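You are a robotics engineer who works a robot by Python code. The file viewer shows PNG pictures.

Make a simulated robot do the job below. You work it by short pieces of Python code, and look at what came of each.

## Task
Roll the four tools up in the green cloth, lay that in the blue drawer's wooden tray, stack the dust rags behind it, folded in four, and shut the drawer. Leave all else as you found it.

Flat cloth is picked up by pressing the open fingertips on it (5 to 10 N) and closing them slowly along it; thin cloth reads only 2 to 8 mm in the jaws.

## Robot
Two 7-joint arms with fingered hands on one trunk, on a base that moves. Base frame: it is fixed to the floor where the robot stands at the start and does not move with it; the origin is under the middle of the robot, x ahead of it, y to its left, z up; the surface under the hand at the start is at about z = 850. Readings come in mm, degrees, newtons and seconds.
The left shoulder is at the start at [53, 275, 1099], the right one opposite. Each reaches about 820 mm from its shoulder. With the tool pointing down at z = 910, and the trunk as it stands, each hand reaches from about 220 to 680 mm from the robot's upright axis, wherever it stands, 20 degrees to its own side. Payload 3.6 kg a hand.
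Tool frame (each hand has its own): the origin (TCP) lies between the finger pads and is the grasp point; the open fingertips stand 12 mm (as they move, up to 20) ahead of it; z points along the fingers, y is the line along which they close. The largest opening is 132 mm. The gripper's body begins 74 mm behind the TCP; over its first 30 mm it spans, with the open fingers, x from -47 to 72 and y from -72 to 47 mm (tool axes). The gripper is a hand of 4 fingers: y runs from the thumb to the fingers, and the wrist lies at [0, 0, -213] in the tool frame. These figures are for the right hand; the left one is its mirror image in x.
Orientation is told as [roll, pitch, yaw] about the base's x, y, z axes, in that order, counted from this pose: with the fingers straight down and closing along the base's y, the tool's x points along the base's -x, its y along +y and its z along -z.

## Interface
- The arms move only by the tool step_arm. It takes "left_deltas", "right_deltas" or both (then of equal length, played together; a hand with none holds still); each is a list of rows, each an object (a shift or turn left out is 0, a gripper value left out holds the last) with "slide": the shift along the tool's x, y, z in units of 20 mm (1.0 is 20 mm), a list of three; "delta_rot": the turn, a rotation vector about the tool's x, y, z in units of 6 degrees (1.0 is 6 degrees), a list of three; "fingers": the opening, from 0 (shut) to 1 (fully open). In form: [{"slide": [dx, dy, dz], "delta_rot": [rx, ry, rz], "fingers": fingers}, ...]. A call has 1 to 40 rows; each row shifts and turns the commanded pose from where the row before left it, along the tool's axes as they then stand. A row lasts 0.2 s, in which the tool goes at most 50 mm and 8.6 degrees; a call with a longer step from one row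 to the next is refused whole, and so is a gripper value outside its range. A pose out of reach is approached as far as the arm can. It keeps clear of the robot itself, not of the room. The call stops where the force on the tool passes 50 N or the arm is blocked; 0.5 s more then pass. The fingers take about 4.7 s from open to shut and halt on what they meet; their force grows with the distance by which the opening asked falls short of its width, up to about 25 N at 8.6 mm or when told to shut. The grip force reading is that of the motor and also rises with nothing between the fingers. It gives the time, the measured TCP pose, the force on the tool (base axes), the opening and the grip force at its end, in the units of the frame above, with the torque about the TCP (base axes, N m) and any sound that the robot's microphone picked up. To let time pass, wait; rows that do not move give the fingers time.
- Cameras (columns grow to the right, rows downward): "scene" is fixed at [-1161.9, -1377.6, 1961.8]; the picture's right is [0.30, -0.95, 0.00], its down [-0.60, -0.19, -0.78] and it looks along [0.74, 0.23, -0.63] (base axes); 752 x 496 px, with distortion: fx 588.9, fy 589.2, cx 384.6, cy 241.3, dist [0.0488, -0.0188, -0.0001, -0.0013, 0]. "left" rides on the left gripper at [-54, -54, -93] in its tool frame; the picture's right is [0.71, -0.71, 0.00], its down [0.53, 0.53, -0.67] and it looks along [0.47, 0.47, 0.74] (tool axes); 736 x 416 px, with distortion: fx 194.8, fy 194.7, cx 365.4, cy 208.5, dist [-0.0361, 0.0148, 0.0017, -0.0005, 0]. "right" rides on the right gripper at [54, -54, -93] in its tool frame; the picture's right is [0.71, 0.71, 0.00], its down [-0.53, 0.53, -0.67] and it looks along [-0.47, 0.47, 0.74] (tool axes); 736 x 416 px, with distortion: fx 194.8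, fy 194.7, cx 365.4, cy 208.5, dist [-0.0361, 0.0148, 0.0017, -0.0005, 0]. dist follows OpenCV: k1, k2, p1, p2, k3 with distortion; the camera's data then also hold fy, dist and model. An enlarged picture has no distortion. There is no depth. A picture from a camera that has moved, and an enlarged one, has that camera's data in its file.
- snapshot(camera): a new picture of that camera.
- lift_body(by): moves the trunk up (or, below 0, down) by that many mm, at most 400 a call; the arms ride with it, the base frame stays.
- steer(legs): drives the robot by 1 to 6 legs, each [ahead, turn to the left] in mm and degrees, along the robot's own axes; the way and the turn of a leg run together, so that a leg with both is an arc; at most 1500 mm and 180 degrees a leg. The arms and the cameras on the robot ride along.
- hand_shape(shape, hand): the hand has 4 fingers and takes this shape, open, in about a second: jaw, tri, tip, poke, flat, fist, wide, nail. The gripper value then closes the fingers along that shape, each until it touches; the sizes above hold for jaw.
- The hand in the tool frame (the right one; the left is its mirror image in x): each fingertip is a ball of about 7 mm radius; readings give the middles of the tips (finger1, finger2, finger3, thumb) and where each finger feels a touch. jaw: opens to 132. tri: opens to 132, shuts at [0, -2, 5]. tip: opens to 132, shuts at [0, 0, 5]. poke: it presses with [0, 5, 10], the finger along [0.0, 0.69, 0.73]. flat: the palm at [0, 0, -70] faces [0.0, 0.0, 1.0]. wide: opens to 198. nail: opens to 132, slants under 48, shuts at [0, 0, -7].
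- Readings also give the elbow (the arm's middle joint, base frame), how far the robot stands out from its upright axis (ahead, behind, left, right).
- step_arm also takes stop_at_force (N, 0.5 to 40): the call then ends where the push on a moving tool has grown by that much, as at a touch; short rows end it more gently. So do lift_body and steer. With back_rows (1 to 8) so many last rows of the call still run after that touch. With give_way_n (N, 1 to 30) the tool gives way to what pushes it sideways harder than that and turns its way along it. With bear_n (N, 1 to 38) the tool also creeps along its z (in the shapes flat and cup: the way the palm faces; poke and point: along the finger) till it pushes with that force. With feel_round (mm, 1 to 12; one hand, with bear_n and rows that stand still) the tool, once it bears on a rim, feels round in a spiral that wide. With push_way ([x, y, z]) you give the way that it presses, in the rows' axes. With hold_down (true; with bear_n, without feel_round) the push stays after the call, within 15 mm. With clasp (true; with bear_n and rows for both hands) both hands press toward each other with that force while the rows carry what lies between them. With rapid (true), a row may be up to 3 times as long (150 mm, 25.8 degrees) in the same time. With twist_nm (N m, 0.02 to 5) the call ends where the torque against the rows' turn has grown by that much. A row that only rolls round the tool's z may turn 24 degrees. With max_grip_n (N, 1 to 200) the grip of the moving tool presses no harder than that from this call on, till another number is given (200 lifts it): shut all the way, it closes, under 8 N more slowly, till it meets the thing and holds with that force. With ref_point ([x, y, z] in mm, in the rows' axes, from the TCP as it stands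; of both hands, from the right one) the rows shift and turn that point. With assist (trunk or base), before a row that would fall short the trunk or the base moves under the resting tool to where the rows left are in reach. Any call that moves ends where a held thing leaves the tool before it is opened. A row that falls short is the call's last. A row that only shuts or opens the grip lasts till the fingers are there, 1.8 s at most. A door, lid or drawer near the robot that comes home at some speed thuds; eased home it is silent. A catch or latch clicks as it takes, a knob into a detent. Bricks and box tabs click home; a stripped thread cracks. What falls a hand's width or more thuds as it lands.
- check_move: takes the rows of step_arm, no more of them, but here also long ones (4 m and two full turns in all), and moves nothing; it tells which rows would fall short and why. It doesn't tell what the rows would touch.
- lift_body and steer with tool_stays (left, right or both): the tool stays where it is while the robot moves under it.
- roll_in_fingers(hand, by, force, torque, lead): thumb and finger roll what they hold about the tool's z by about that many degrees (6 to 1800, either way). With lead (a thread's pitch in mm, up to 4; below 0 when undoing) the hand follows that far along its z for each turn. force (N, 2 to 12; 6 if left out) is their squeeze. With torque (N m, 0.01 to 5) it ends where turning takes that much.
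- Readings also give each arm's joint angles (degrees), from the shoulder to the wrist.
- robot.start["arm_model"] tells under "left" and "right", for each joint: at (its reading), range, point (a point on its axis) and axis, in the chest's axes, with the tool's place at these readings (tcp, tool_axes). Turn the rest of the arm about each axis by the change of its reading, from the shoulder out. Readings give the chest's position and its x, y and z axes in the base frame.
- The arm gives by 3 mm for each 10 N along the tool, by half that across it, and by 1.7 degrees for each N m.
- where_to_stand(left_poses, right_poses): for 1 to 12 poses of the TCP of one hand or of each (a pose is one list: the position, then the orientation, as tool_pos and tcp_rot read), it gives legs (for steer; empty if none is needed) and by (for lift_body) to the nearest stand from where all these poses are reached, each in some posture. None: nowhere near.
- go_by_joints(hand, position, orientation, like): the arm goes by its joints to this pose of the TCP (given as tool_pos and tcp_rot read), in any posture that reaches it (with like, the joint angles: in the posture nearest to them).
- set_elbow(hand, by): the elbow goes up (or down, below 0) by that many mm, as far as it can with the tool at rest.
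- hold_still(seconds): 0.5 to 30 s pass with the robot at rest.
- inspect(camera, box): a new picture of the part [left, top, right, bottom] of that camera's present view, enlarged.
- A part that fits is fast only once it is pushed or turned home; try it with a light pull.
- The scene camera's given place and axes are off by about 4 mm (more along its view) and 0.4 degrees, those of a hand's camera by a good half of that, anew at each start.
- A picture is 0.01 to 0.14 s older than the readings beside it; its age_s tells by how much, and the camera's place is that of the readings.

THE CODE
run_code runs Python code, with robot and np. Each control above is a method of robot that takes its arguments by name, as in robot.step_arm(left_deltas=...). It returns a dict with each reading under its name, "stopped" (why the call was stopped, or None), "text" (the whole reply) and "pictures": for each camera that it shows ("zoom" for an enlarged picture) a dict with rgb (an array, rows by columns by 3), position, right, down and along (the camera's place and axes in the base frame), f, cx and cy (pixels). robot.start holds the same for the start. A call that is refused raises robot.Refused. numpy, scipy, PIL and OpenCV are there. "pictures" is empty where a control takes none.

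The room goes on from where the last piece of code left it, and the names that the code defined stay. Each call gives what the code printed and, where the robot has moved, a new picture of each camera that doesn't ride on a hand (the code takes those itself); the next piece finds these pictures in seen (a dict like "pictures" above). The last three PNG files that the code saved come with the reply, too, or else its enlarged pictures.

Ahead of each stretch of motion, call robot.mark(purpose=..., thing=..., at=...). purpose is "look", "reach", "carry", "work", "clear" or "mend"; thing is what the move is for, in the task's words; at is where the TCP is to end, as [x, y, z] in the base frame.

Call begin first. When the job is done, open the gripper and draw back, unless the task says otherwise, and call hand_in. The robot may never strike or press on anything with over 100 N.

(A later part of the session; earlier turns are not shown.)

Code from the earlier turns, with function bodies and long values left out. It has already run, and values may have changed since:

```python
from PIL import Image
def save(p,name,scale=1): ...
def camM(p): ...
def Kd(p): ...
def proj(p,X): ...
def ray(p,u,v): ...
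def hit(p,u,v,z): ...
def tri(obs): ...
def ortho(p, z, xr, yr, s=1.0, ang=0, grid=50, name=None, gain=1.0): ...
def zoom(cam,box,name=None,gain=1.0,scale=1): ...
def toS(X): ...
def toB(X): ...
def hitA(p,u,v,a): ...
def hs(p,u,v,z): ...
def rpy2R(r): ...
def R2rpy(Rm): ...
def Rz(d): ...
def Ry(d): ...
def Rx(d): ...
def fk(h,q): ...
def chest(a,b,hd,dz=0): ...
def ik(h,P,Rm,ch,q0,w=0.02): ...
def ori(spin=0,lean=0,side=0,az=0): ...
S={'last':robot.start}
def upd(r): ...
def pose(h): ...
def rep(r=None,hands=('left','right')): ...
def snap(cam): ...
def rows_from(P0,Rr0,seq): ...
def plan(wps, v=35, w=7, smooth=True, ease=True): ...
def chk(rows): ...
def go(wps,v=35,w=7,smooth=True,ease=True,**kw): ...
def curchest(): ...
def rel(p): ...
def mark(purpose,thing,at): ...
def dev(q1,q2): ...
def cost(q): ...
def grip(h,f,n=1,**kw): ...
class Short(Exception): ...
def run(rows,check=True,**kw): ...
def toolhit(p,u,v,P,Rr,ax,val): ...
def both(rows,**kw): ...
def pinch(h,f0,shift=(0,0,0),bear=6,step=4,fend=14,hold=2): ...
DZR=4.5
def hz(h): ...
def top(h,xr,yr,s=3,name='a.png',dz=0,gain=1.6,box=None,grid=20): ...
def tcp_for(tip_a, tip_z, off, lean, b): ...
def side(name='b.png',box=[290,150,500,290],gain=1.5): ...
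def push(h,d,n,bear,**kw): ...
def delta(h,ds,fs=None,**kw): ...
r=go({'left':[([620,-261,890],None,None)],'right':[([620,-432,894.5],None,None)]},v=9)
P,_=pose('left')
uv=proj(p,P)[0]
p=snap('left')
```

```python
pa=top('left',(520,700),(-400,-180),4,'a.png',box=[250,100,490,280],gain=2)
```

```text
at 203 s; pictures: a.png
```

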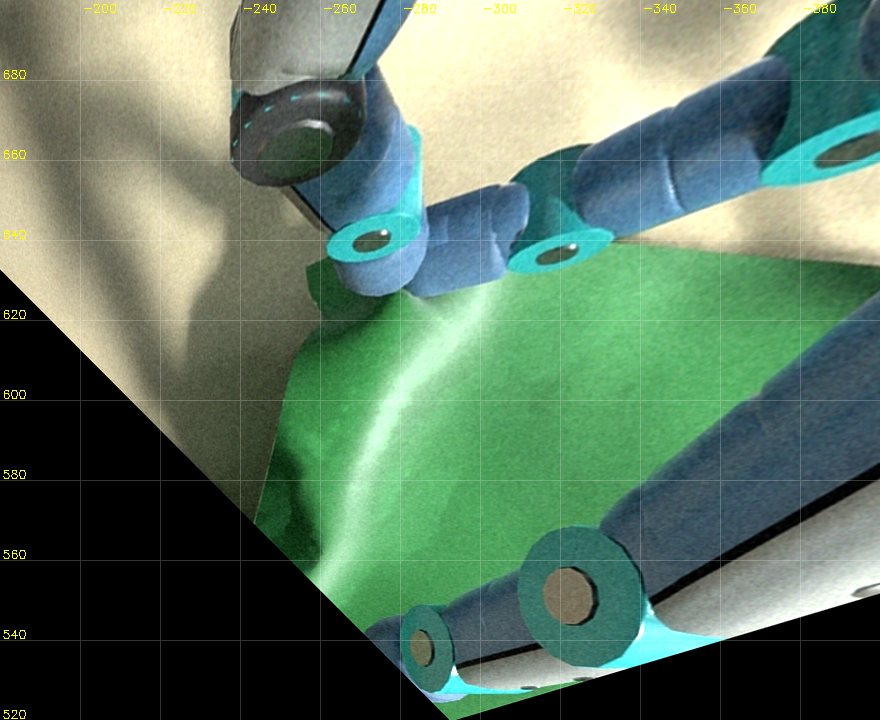

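```python
mark('mend','green cloth',[623,-258,860])
r=go({'left':[([623,-285,882],ori(180,0,-7),50),([625,-294,880],None,50),([625,-295,866],None,50)]},v=[5,3,6],w=2);rep(hands=['left'])
r=push('left',[-2,35,0],7,3);rep(hands=['left'])
pa=top('left',(520,700),(-400,-180),4,'a.png',box=[250,100,490,280],gain=2)
```

```text
t 207.0 stopped None
left [ 625.  -295.3  865.6] rpyS [  7.   -0.4 179.9] F [ 0.6 -0.4  0.3] w 50.0 g 0.0 q [ 85  39 -72  72  94 -83 -39] elb [ 425.  -61. 1087.]
base [  55.5 -417.3] -2.1 chest z 1077.7
t 209.5 stopped None
left [ 622.2 -260.8  864.5] rpyS [  7.   -0.3 179.8] F [ 0.6 -2.7  3.6] w 51.5 g 0.1 q [ 83  44 -71  75  94 -83 -40] elb [ 416.  -33. 1085.]
base [  55.5 -417.3] -2.1 chest z 1077.7
at 210 s; pictures: scene, a.png
```

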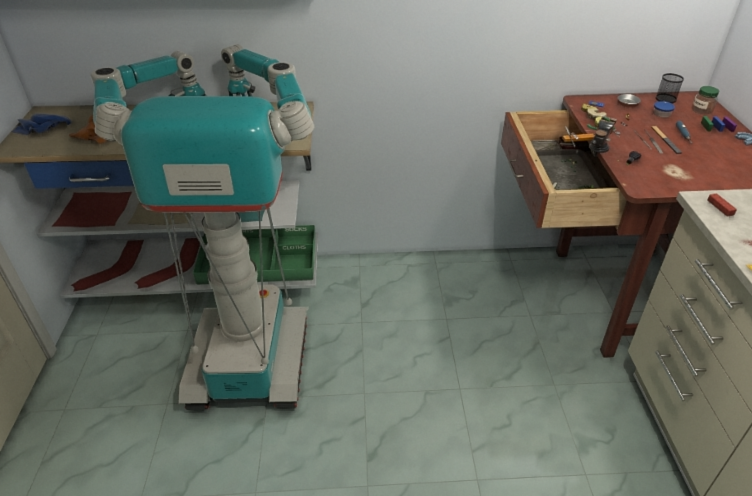

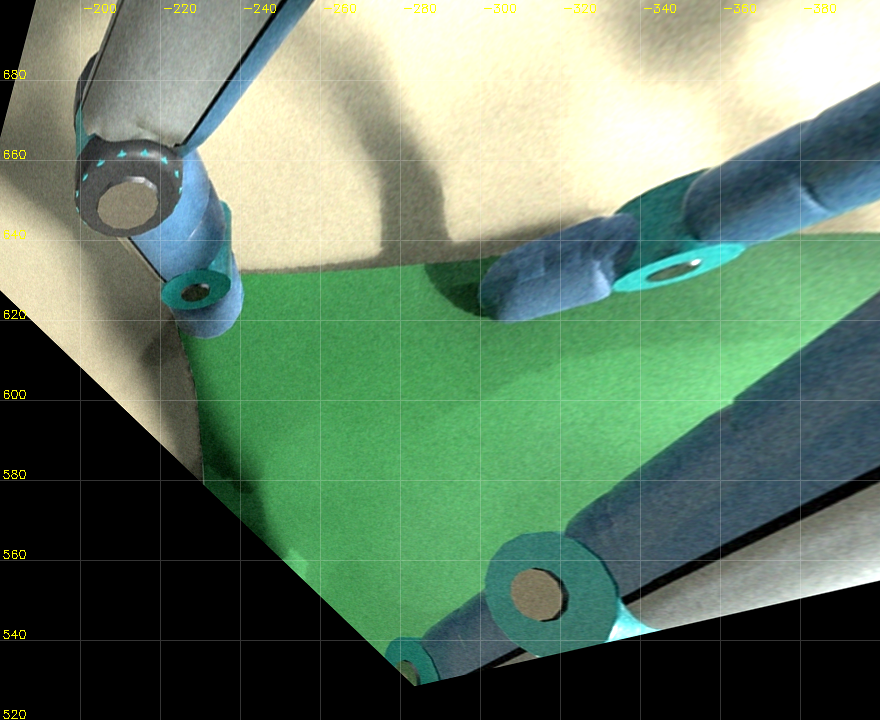

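```python
r=go({'left':[([622.5,-261,861.5],ori(180,0,1),50)]},v=3,w=3,ease=False)
def pleat(h,f0,fend=26,sh=3.4,bear=7,mg=7,sgn=1):
    fs=list(np.arange(f0-4,fend-0.1,-4))
    rows=[{}]*3+[{'slide':[0,sgn*sh/20,0],'fingers':float(f/132)} for f in fs]
    return upd(robot.step_arm(**{h+'_deltas':rows},bear_n=bear,max_grip_n=mg))
r=pleat('left',50);rep(hands=['left']);print(r['left_fingertips'])
zoom('left',[290,130,450,240],'a.png',2.0,1.2);
```

```text
t 218.2 stopped stopped in row 9 (left hand): the held thing left the tool; the commanded pose is now the measured one
left [ 622.8 -278.5  858.1] rpyS [  -1.3    0.1 -179.6] F [ 0.7 -0.6  0.7] w 24.1 g 6.6 q [ 86  37 -75  72  90 -88 -36] elb [ 427.  -70. 1089.]
base [  55.5 -417.3] -2.1 chest z 1077.6
left_touch [None, None, None, [-0.6, -16.0, 10.9]]
[[-91.0, -0.5, -4.7], [-0.2, 11.7, 1.4], [90.0, -0.6, -4.9], [0.2, -14.9, 3.5]]
at 219 s; pictures: scene, a.png
```

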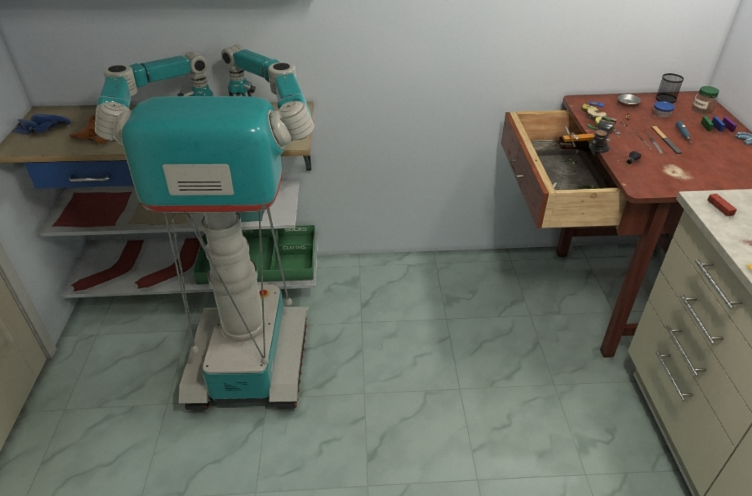

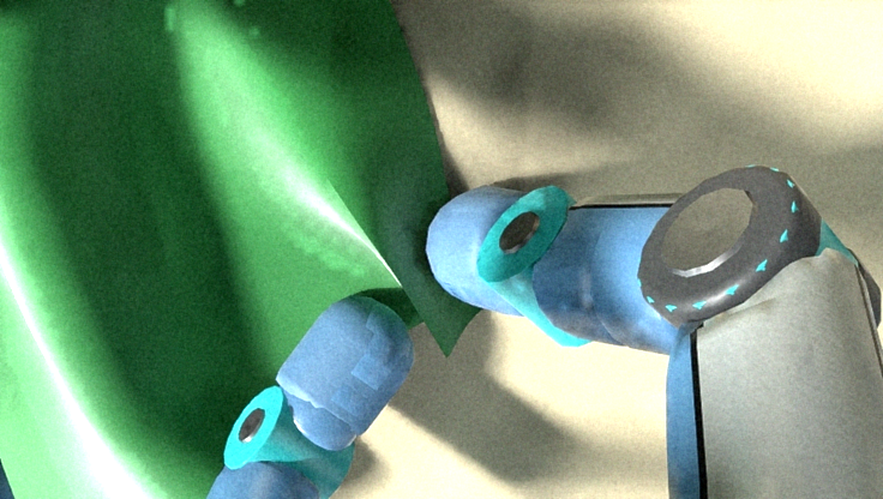

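```python
r=upd(robot.step_arm(left_deltas=[{'slide':[0,0,0.07]},{'fingers':0},{}],max_grip_n=15));rep(hands=['left']);print(r['left_fingertips'])
mark('work','green cloth',[355,-266,868])
r=go({'left':[([620,-268,888],ori(180,0,0),None)]},v=9);rep();print(r['left_fingertips'])
zoom('left',[250,100,490,280],'a.png',2.0,1.2);
```

```text
t 224.9 stopped None
left [ 623.6 -279.2  859.4] rpyS [  -1.     0.3 -179.7] F [ 0.7 -0.9  6.3] w 3.2 g 15.2 q [ 86  37 -74  72  90 -87 -36] elb [ 427.  -70. 1090.]
base [  55.5 -417.3] -2.1 chest z 1077.7
[[-85.8, -0.7, -2.7], [-0.2, 11.9, 4.9], [85.6, 0.4, -1.1], [-0.5, -0.4, 3.5]]
t 226.9 stopped None
left [ 619.5 -267.4  884.5] rpyS [ -0.5   0.1 179.9] F [ 0.7 -0.3  0.2] w 2.9 g 14.9 q [ 87  41 -73  74  91 -90 -37] elb [ 422.  -55. 1101.]
right [ 620.8 -432.2  892.1] rpyS [ 0.   0.  -0.1] F [0.2 0.2 0.3] w 13.0 g 14.4 q [ 96  11 -72  43  90 -91 -41] elb [ 409. -630. 1102.]
base [  55.5 -417.3] -2.1 chest z 1077.7
[[-74.6, -0.2, 3.4], [-0.2, 11.9, 4.9], [79.9, -0.4, 1.9], [-0.5, -0.4, 3.5]]
at 228 s; pictures: scene, a.png
```

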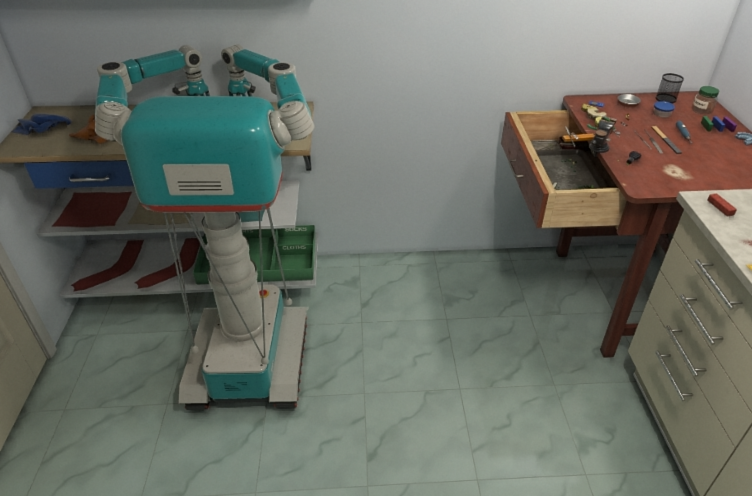

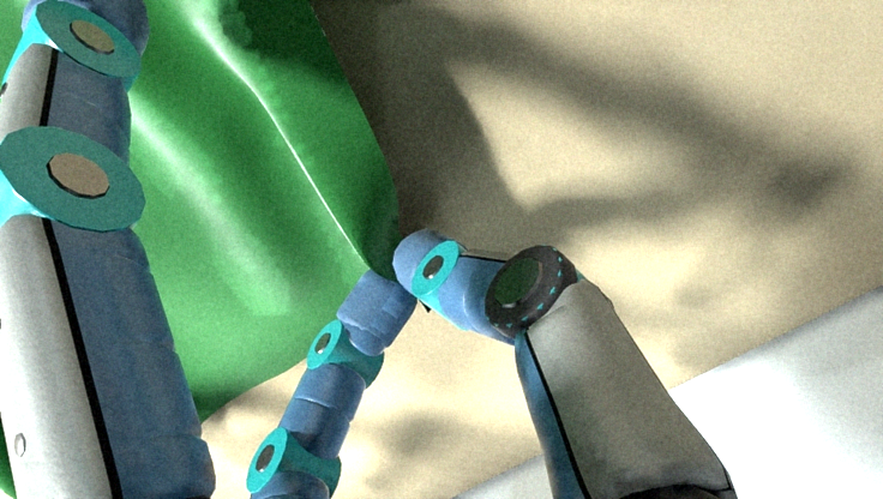

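```python
def two(pts,bl,br,**kw):
    return go({'left':[([a,bl,z],o,None) for a,z,o in [(p[0],p[1],ori(180,p[2])) for p in pts]],'right':[([a,br,z+DZR],o,None) for a,z,o in [(p[0],p[1],ori(0,p[2])) for p in pts]]},**kw)
pts=[(482+140*np.cos(t),862+140*np.sin(t),0) for t in np.radians([25,42,60,78,95])]
r=two(pts,-260,-434,v=22);rep();print(r['left_fingertips'],r['right_fingertips'])
pa=snap('left');pb=snap('right');save(pa,'a.png',1.7);save(pb,'b.png',1.7)
```

```text
t 234.3 stopped None
left [ 469.6 -259.3 1002. ] rpyS [   0.2   -0.1 -179.9] F [ 0.8 -0.4  0.4] w 2.5 g 14.9 q [ 95  58 -64 112 106 -98 -12] elb [ 385.   14. 1168.]
right [ 470.5 -434.  1005.8] rpyS [ 0.1  0.  -0.1] F [ 0.3  0.5 -0.1] w 11.5 g 14.7 q [ 101   28  -63   90  101 -101   -6] elb [ 409. -711. 1161.]
base [  55.5 -417.3] -2.1 chest z 1077.0
[[-74.6, -0.2, 3.4], [-0.2, 11.6, 4.2], [81.6, -0.5, 2.0], [-0.1, -0.7, 4.7]] [[74.8, 0.5, 4.6], [-0.9, 3.6, 0.4], [-83.4, 0.3, 1.5], [0.0, -7.1, 3.0]]
at 235 s; pictures: scene, a.png, b.png
```

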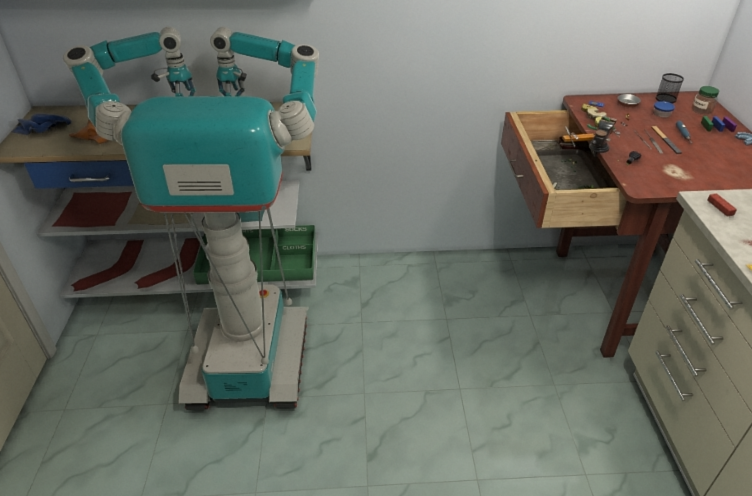

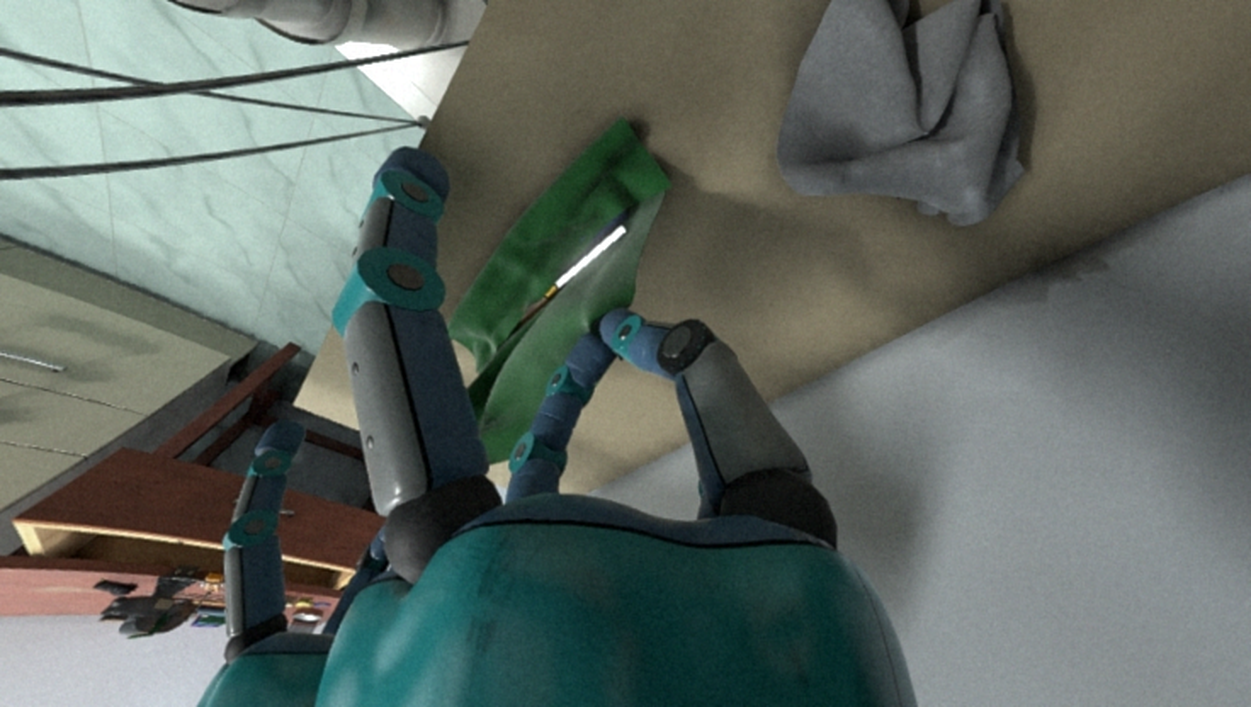

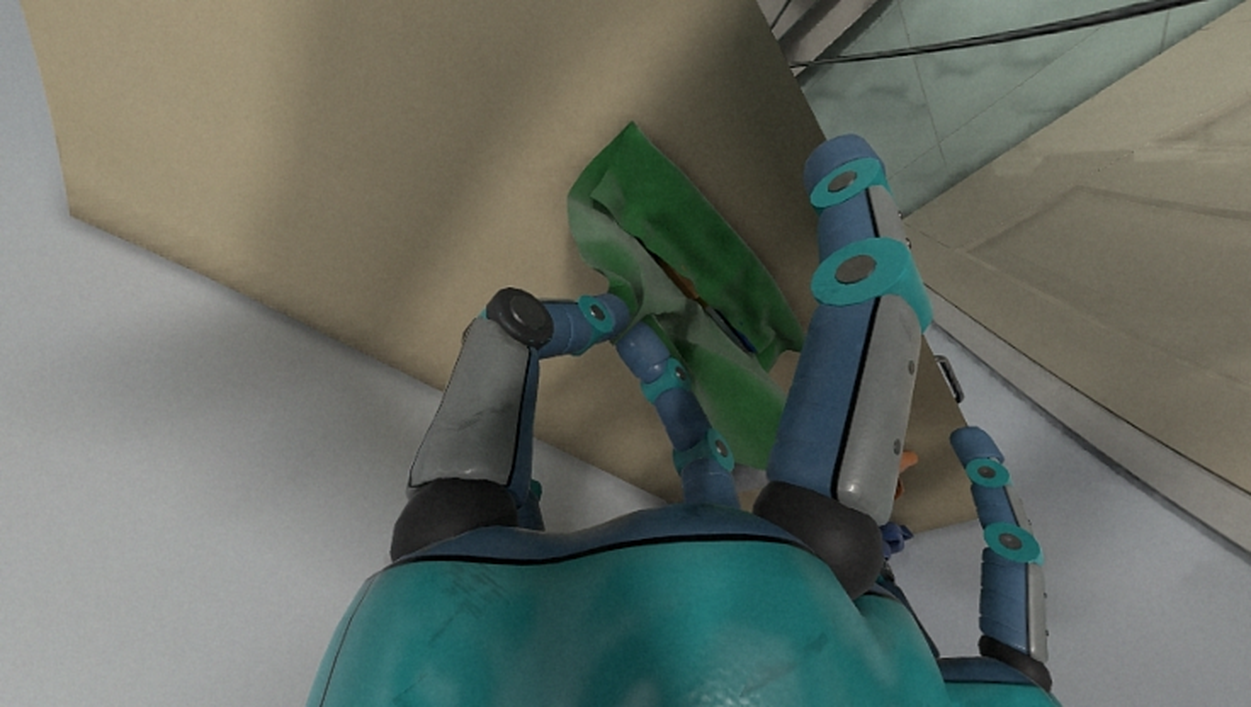

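```python
pa=top('left',(380,560),(-490,-190),4,'a.png',dz=10,box=[240,50,440,290],gain=1.8);pb=top('right',(380,560),(-490,-190),4,'b.png',dz=10,box=[300,50,500,290],gain=1.5)
```

```text
at 235 s; pictures: a.png, b.png
```

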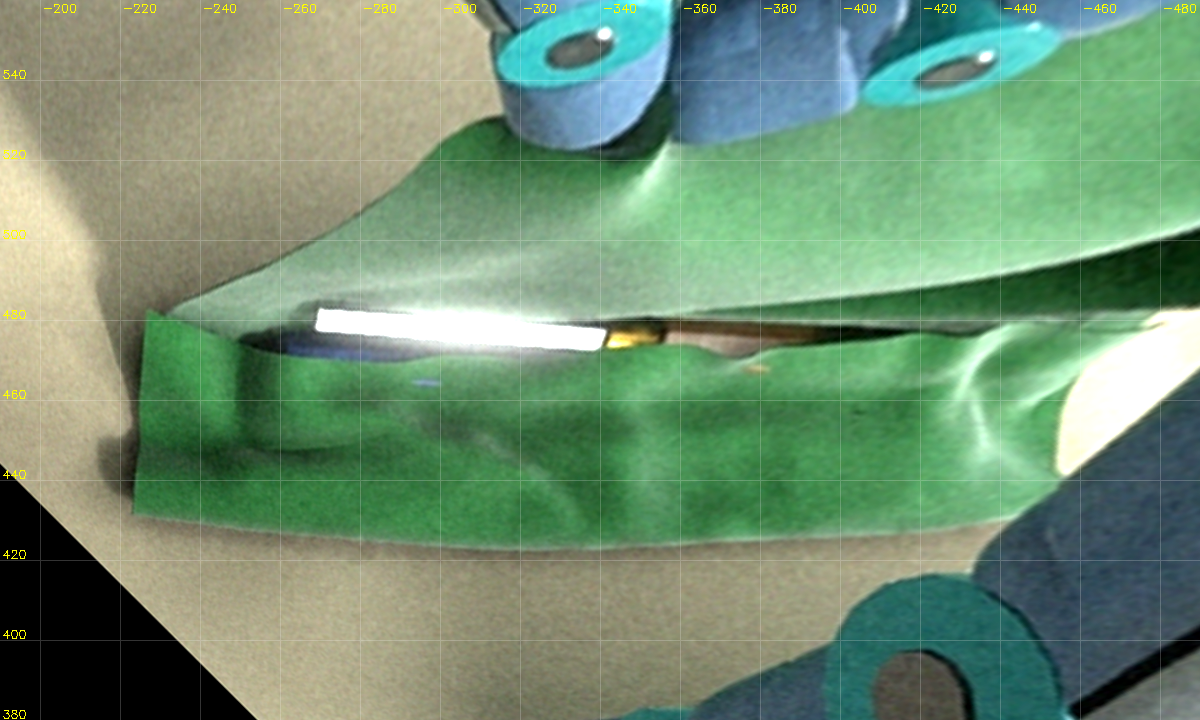

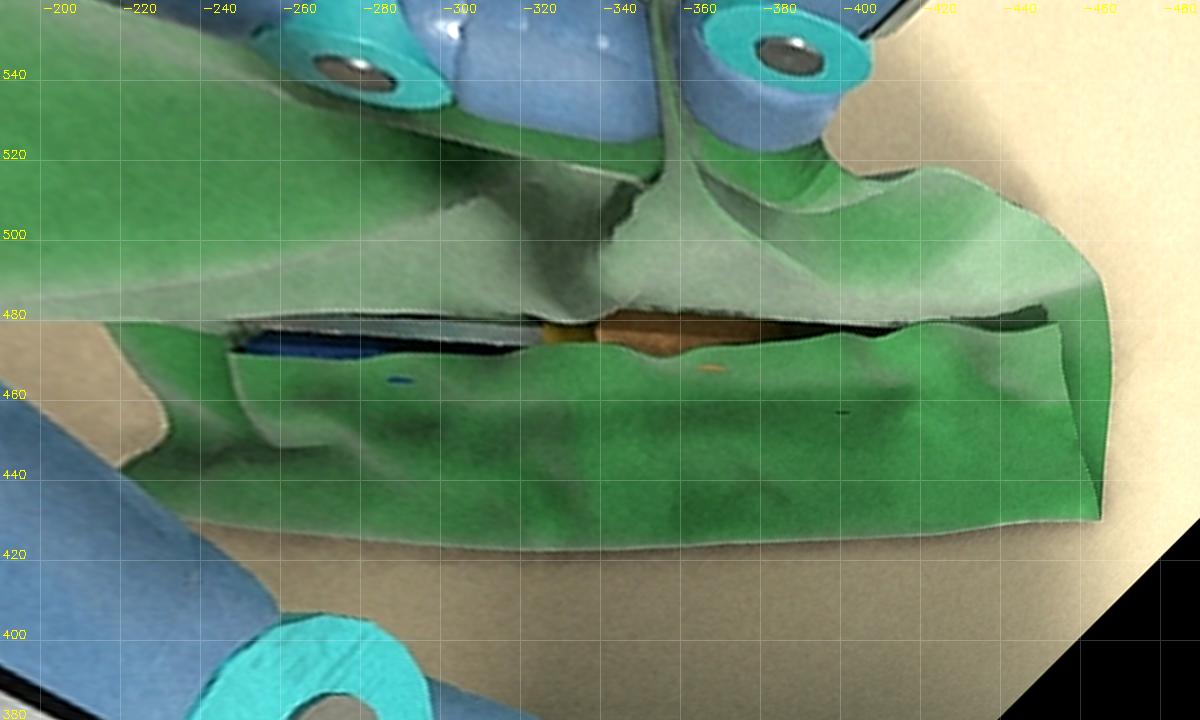

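```python
pts=[(452,1011,0),(420,1004,0),(385,985,-4),(355,955,-9),(336,920,-13),(330,890,-15)]
wl=[([a,-258,z],ori(180,l),None) for a,z,l in pts];wr=[([a-(0 if i==0 else 3),-437,z+DZR+max(0,5-i)],ori(0,l),None) for i,(a,z,l) in enumerate(pts)]
r=go({'left':wl,'right':wr},v=18);rep();print(r['left_fingertips'],r['right_fingertips'])
pa=top('left',(300,520),(-490,-190),4,'a.png',dz=15,gain=1.8);pb=top('right',(300,520),(-490,-190),4,'b.png',dz=15,gain=1.5);save(pb,'c.png',1.5)
```

```text
t 237.6 stopped None
left [ 330.5 -258.6  890.4] rpyS [  -0.1  -15.  -179.8] F [ 0.8 -0.2  0.1] w 2.2 g 15.4 q [ 81  57 -69 134 106 -87   5] elb [ 384.   31. 1103.]
right [ 326.2 -437.2  894.5] rpyS [ 0.  14.9  0.1] F [ 0.2  0.7 -0.5] w 11.9 g 15.6 q [ 91  27 -72 114 105 -88  12] elb [ 413. -725. 1098.]
base [  55.4 -417.3] -2.1 chest z 1077.7
[[-74.6, -0.2, 3.4], [-0.2, 11.6, 4.2], [82.3, -0.1, 1.2], [-0.1, -0.7, 4.7]] [[74.8, 0.5, 4.6], [-0.9, 3.6, 0.4], [-83.4, 0.3, 1.5], [0.0, -7.1, 3.0]]
at 238 s; pictures: scene, a.png, b.png, c.png
```

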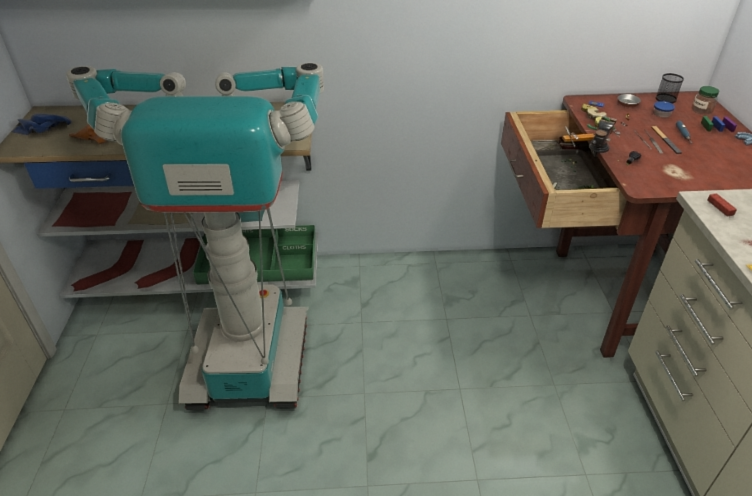

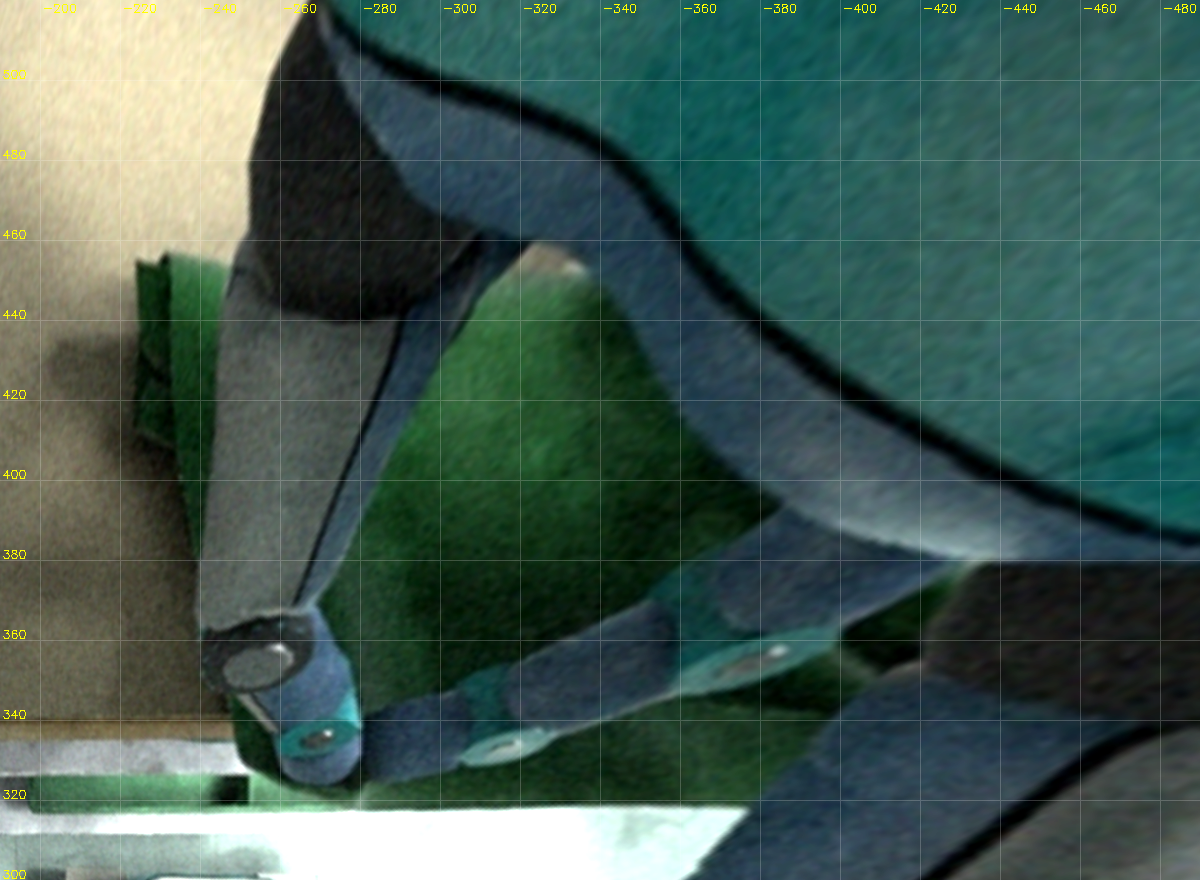

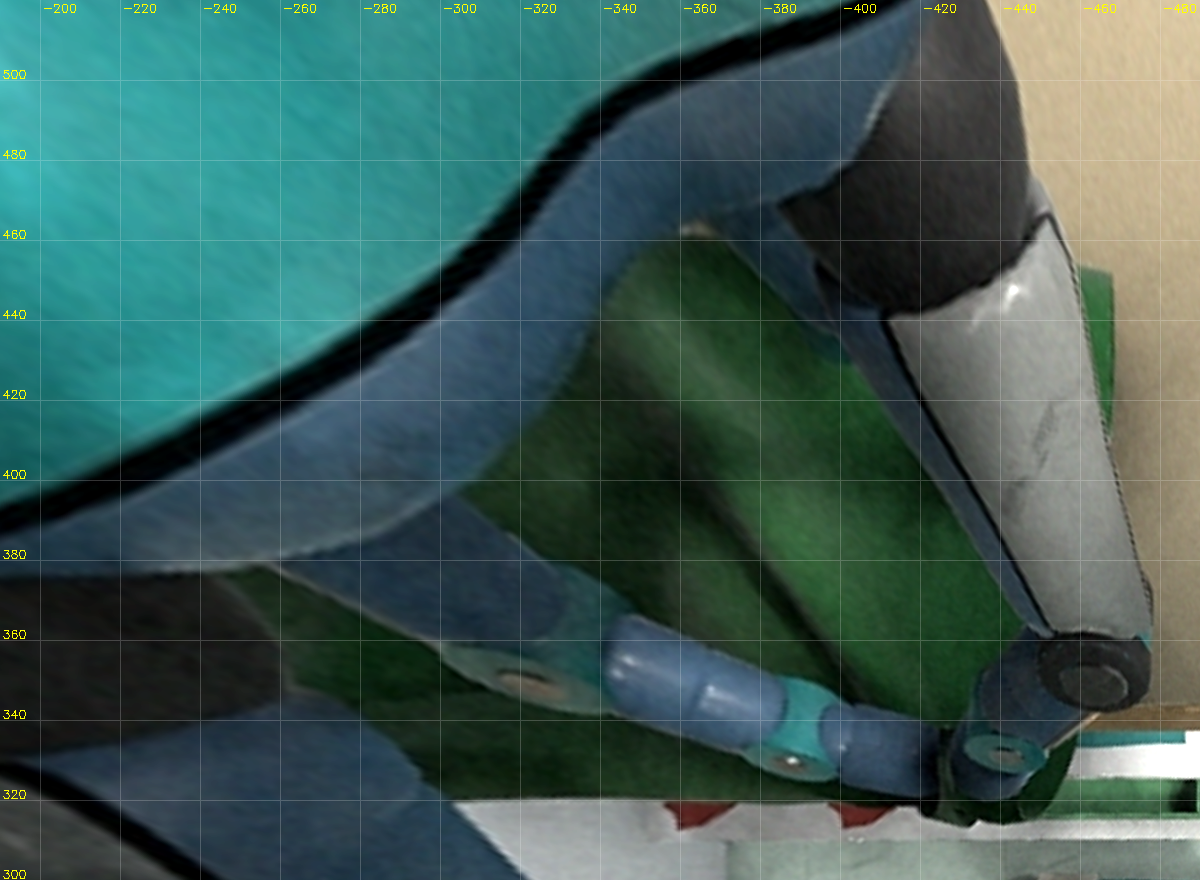

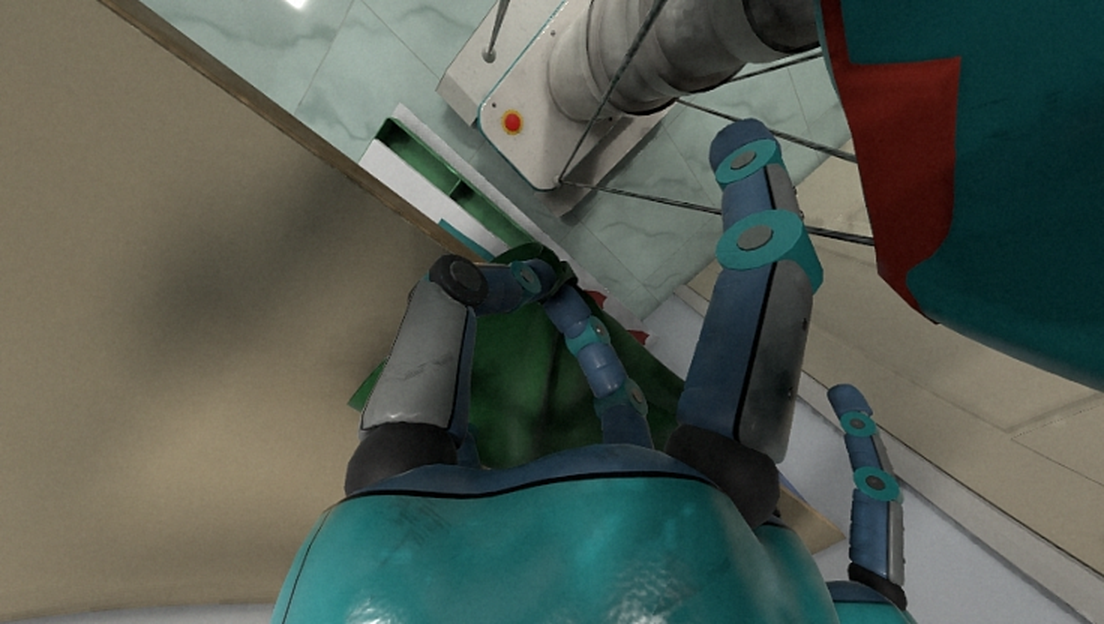

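```python
mark('clear','green cloth',[430,-290,950])
r=go({'left':[([329,-254,886],None,20),([328,-250,886],None,36),([360,-255,925],ori(180,-8),44),([420,-290,950],ori(205,0),70)],'right':[([325,-441,890],None,24),([324,-445,890],None,40),([360,-470,930],ori(10,-8),60),([425,-520,935],ori(35,0,20),100)]},v=[2.5,2,18,22],w=6);rep()
pa=top('left',(300,520),(-490,-190),4,'a.png',dz=15,gain=1.8,box=[160,20,580,300]);save(pa,'b.png',1.5)
side('c.png',box=[260,130,490,290])
```

```text
t 241.3 stopped None
left [ 419.6 -290.3  949.6] rpyS [   0.2   -0.2 -154.9] F [ 1.1 -0.3  0.2] w 69.8 g 0.0 q [ 93  54 -69 123 102 -90  26] elb [ 396.   -0. 1154.]
right [ 425.2 -519.9  934.6] rpyS [ 16.5 -11.4  33.3] F [-0.2  0.6  0.6] w 96.5 g 0.0 q [ 78  53 -58 122  96 -79 -42] elb [ 360. -871. 1089.]
base [  55.4 -417.3] -2.1 chest z 1078.4
at 241 s; pictures: scene, a.png, b.png, c.png
```

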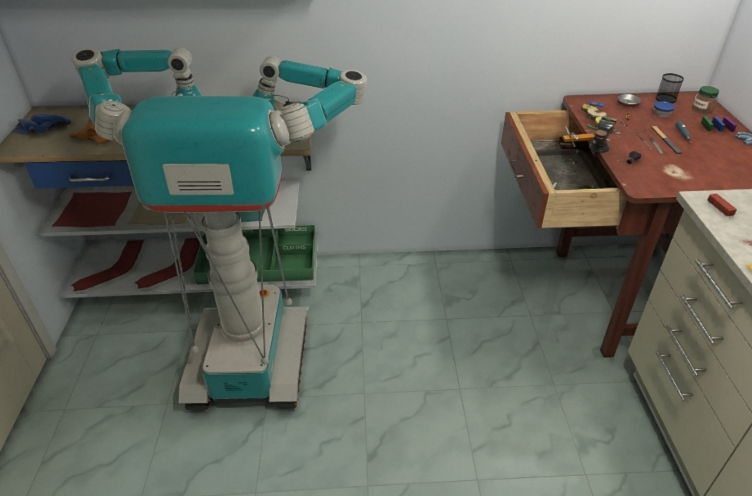

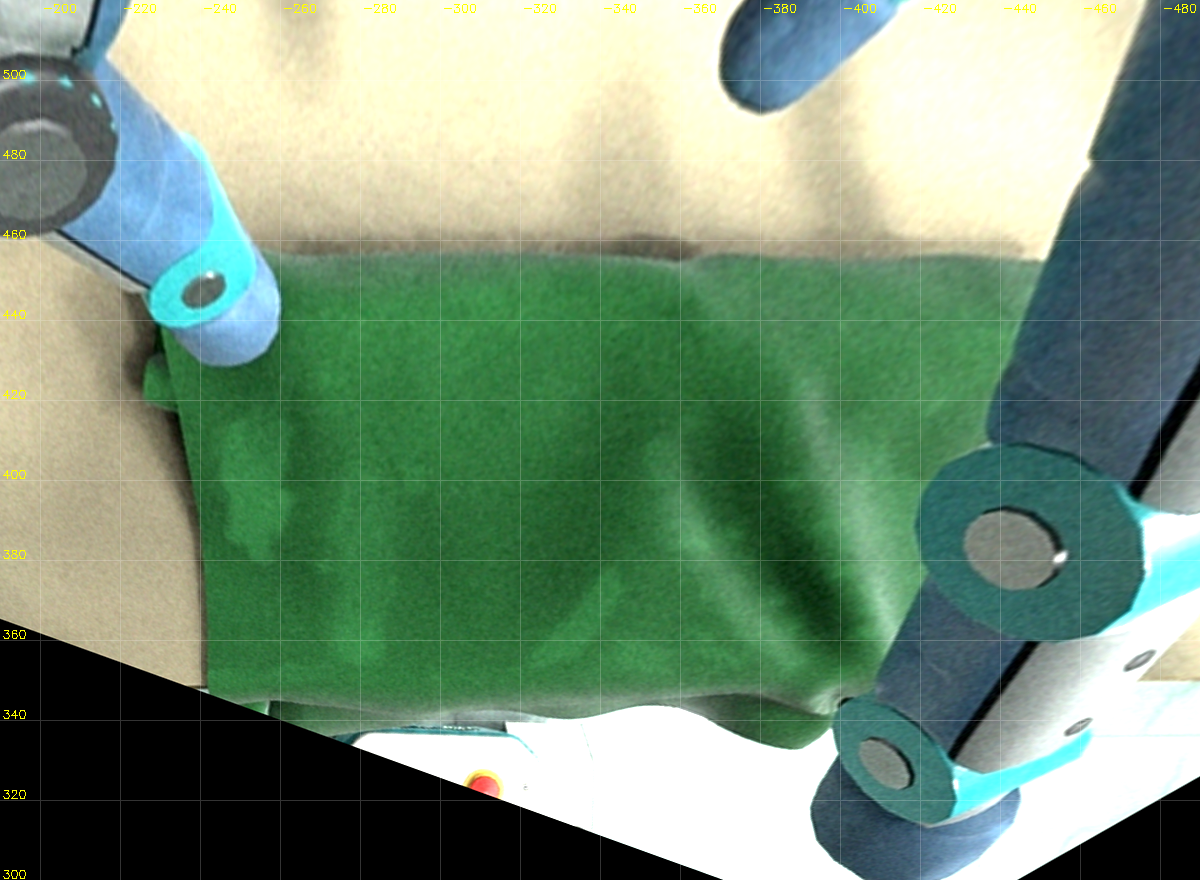

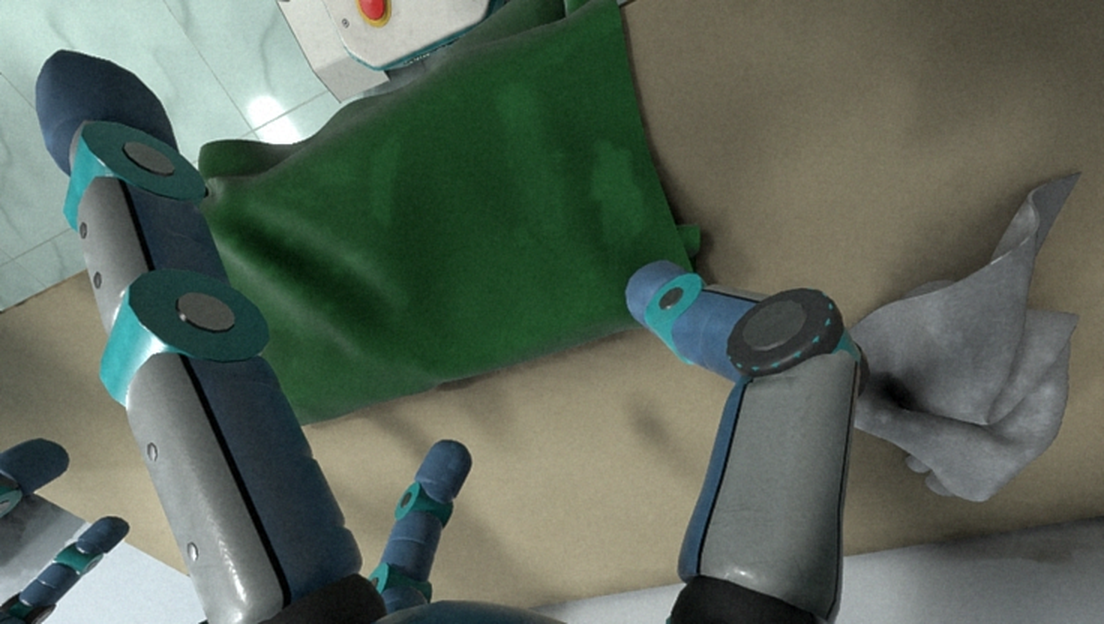

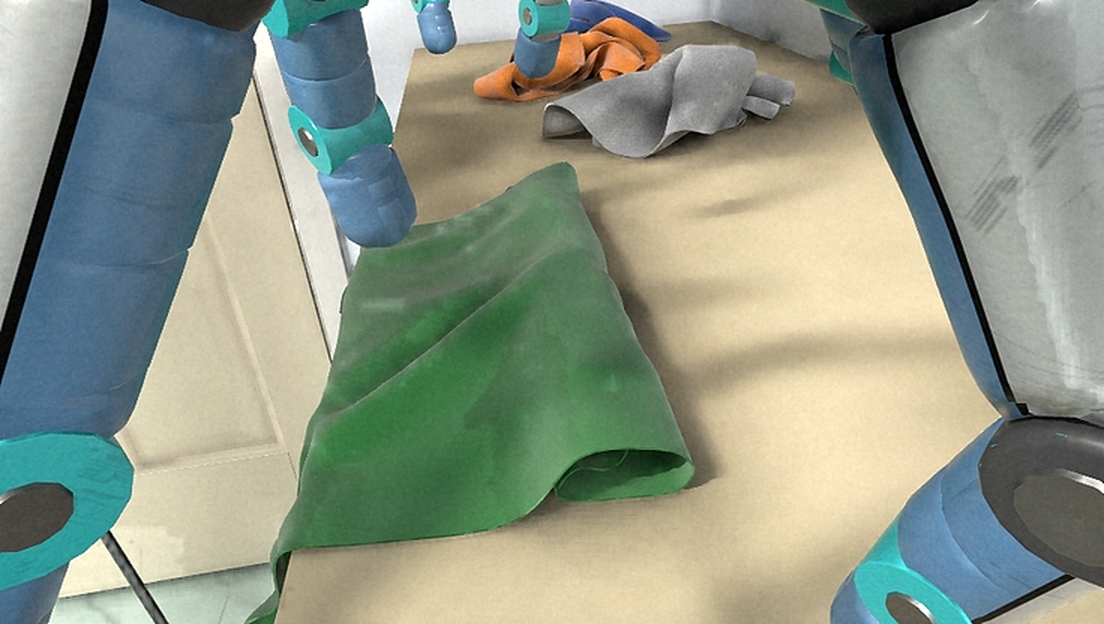

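```python
mark('reach','green cloth roll',[437,-343,862])
r=upd(robot.hand_shape(shape='jaw',hand='left'))
r=go({'left':[([437,-343,905],ori(-135),84),([437,-343,868],None,84)]},v=[10,8])
r=go({'left':[([437,-343,860],None,84)]},v=3,ease=False,stop_at_force=2.5);rep(hands=['left'])
r=upd(robot.step_arm(left_deltas=[{'fingers':f/132} for f in (72,60,48,36)],max_grip_n=8));rep(hands=['left']);print(r['left_fingertips'])
side('c.png',box=[290,150,470,280])
pa=top('left',(340,520),(-490,-190),4,'a.png',dz=15,gain=1.8,box=[160,20,580,300])
```

```text
t 246.8 stopped stopped in row 3 (left hand): the force on the tool changed by as much as was asked; the commanded pose now lies on the row's line, as far along as the tool got
left [ 436.3 -342.5  860.8] rpyS [   0.2    0.2 -135.2] F [ 1.3 -0.   1.5] w 83.9 g 0.1 q [ 89  41 -79 115  90 -83  48] elb [ 422.  -55. 1109.]
base [  55.5 -417.3] -2.1 chest z 1078.5
t 248.5 stopped None
left [ 436.3 -342.5  862.1] rpyS [   0.3    0.3 -135.2] F [ 0.4 -0.   4.7] w 42.1 g 6.7 q [ 89  41 -79 115  90 -83  48] elb [ 422.  -56. 1110.]
base [  55.5 -417.3] -2.1 chest z 1078.5
left_touch [[-19.4, 3.9, 2.8], None, [19.7, -3.5, 5.9], None]
[[-23.4, 0.0, 2.4], [0.0, 22.4, 3.0], [22.4, -0.3, 2.7], [0.1, -24.5, 3.9]]
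at 250 s; pictures: scene, c.png, a.png
```

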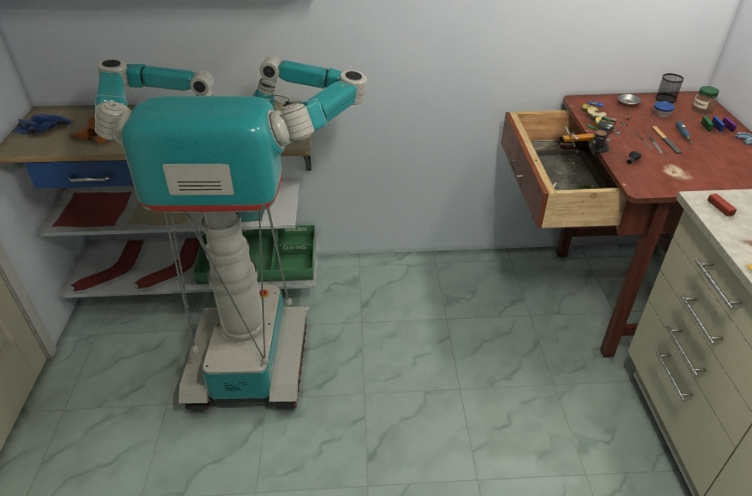

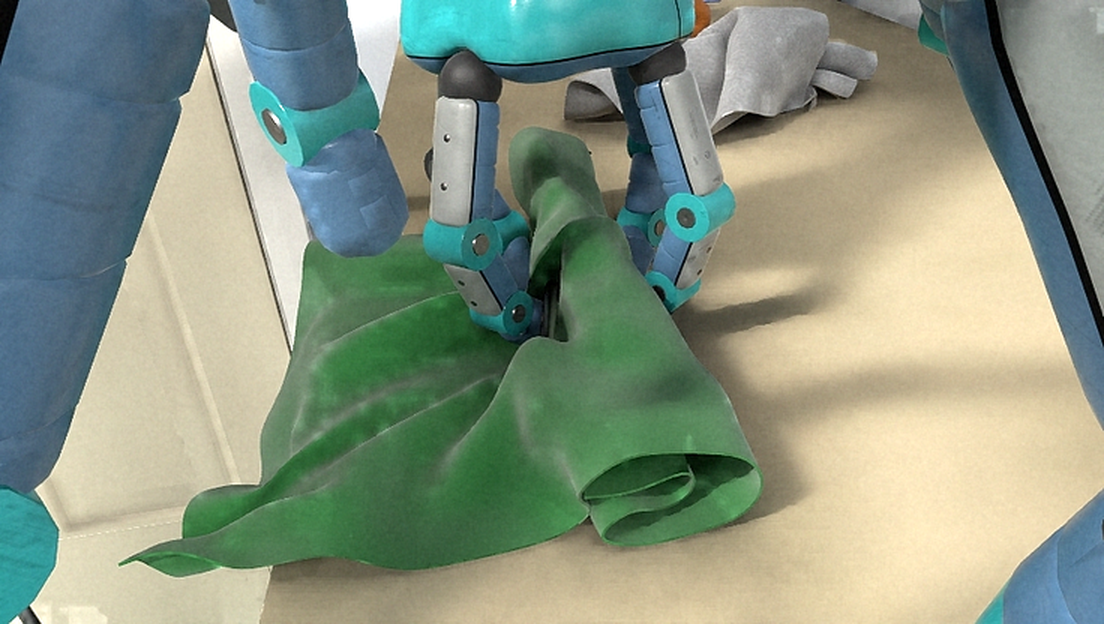

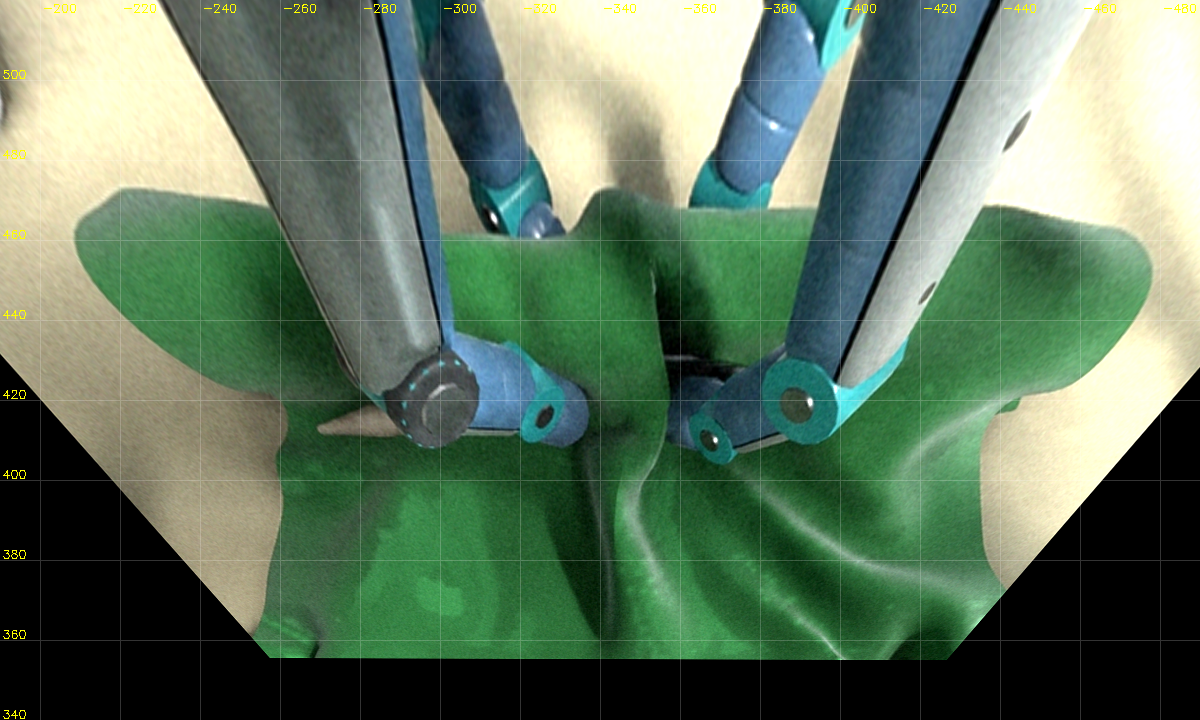

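```python
p=zoom('left',[280,130,520,240]);Image.fromarray(np.clip(p['rgb'][::-1,::-1]*2.2,0,255).astype(np.uint8)).resize((1472,832),Image.LANCZOS).save('a.png')
side('b.png',box=[345,190,425,250],gain=2.2);
```

```text
at 255 s; pictures: a.png, b.png
```

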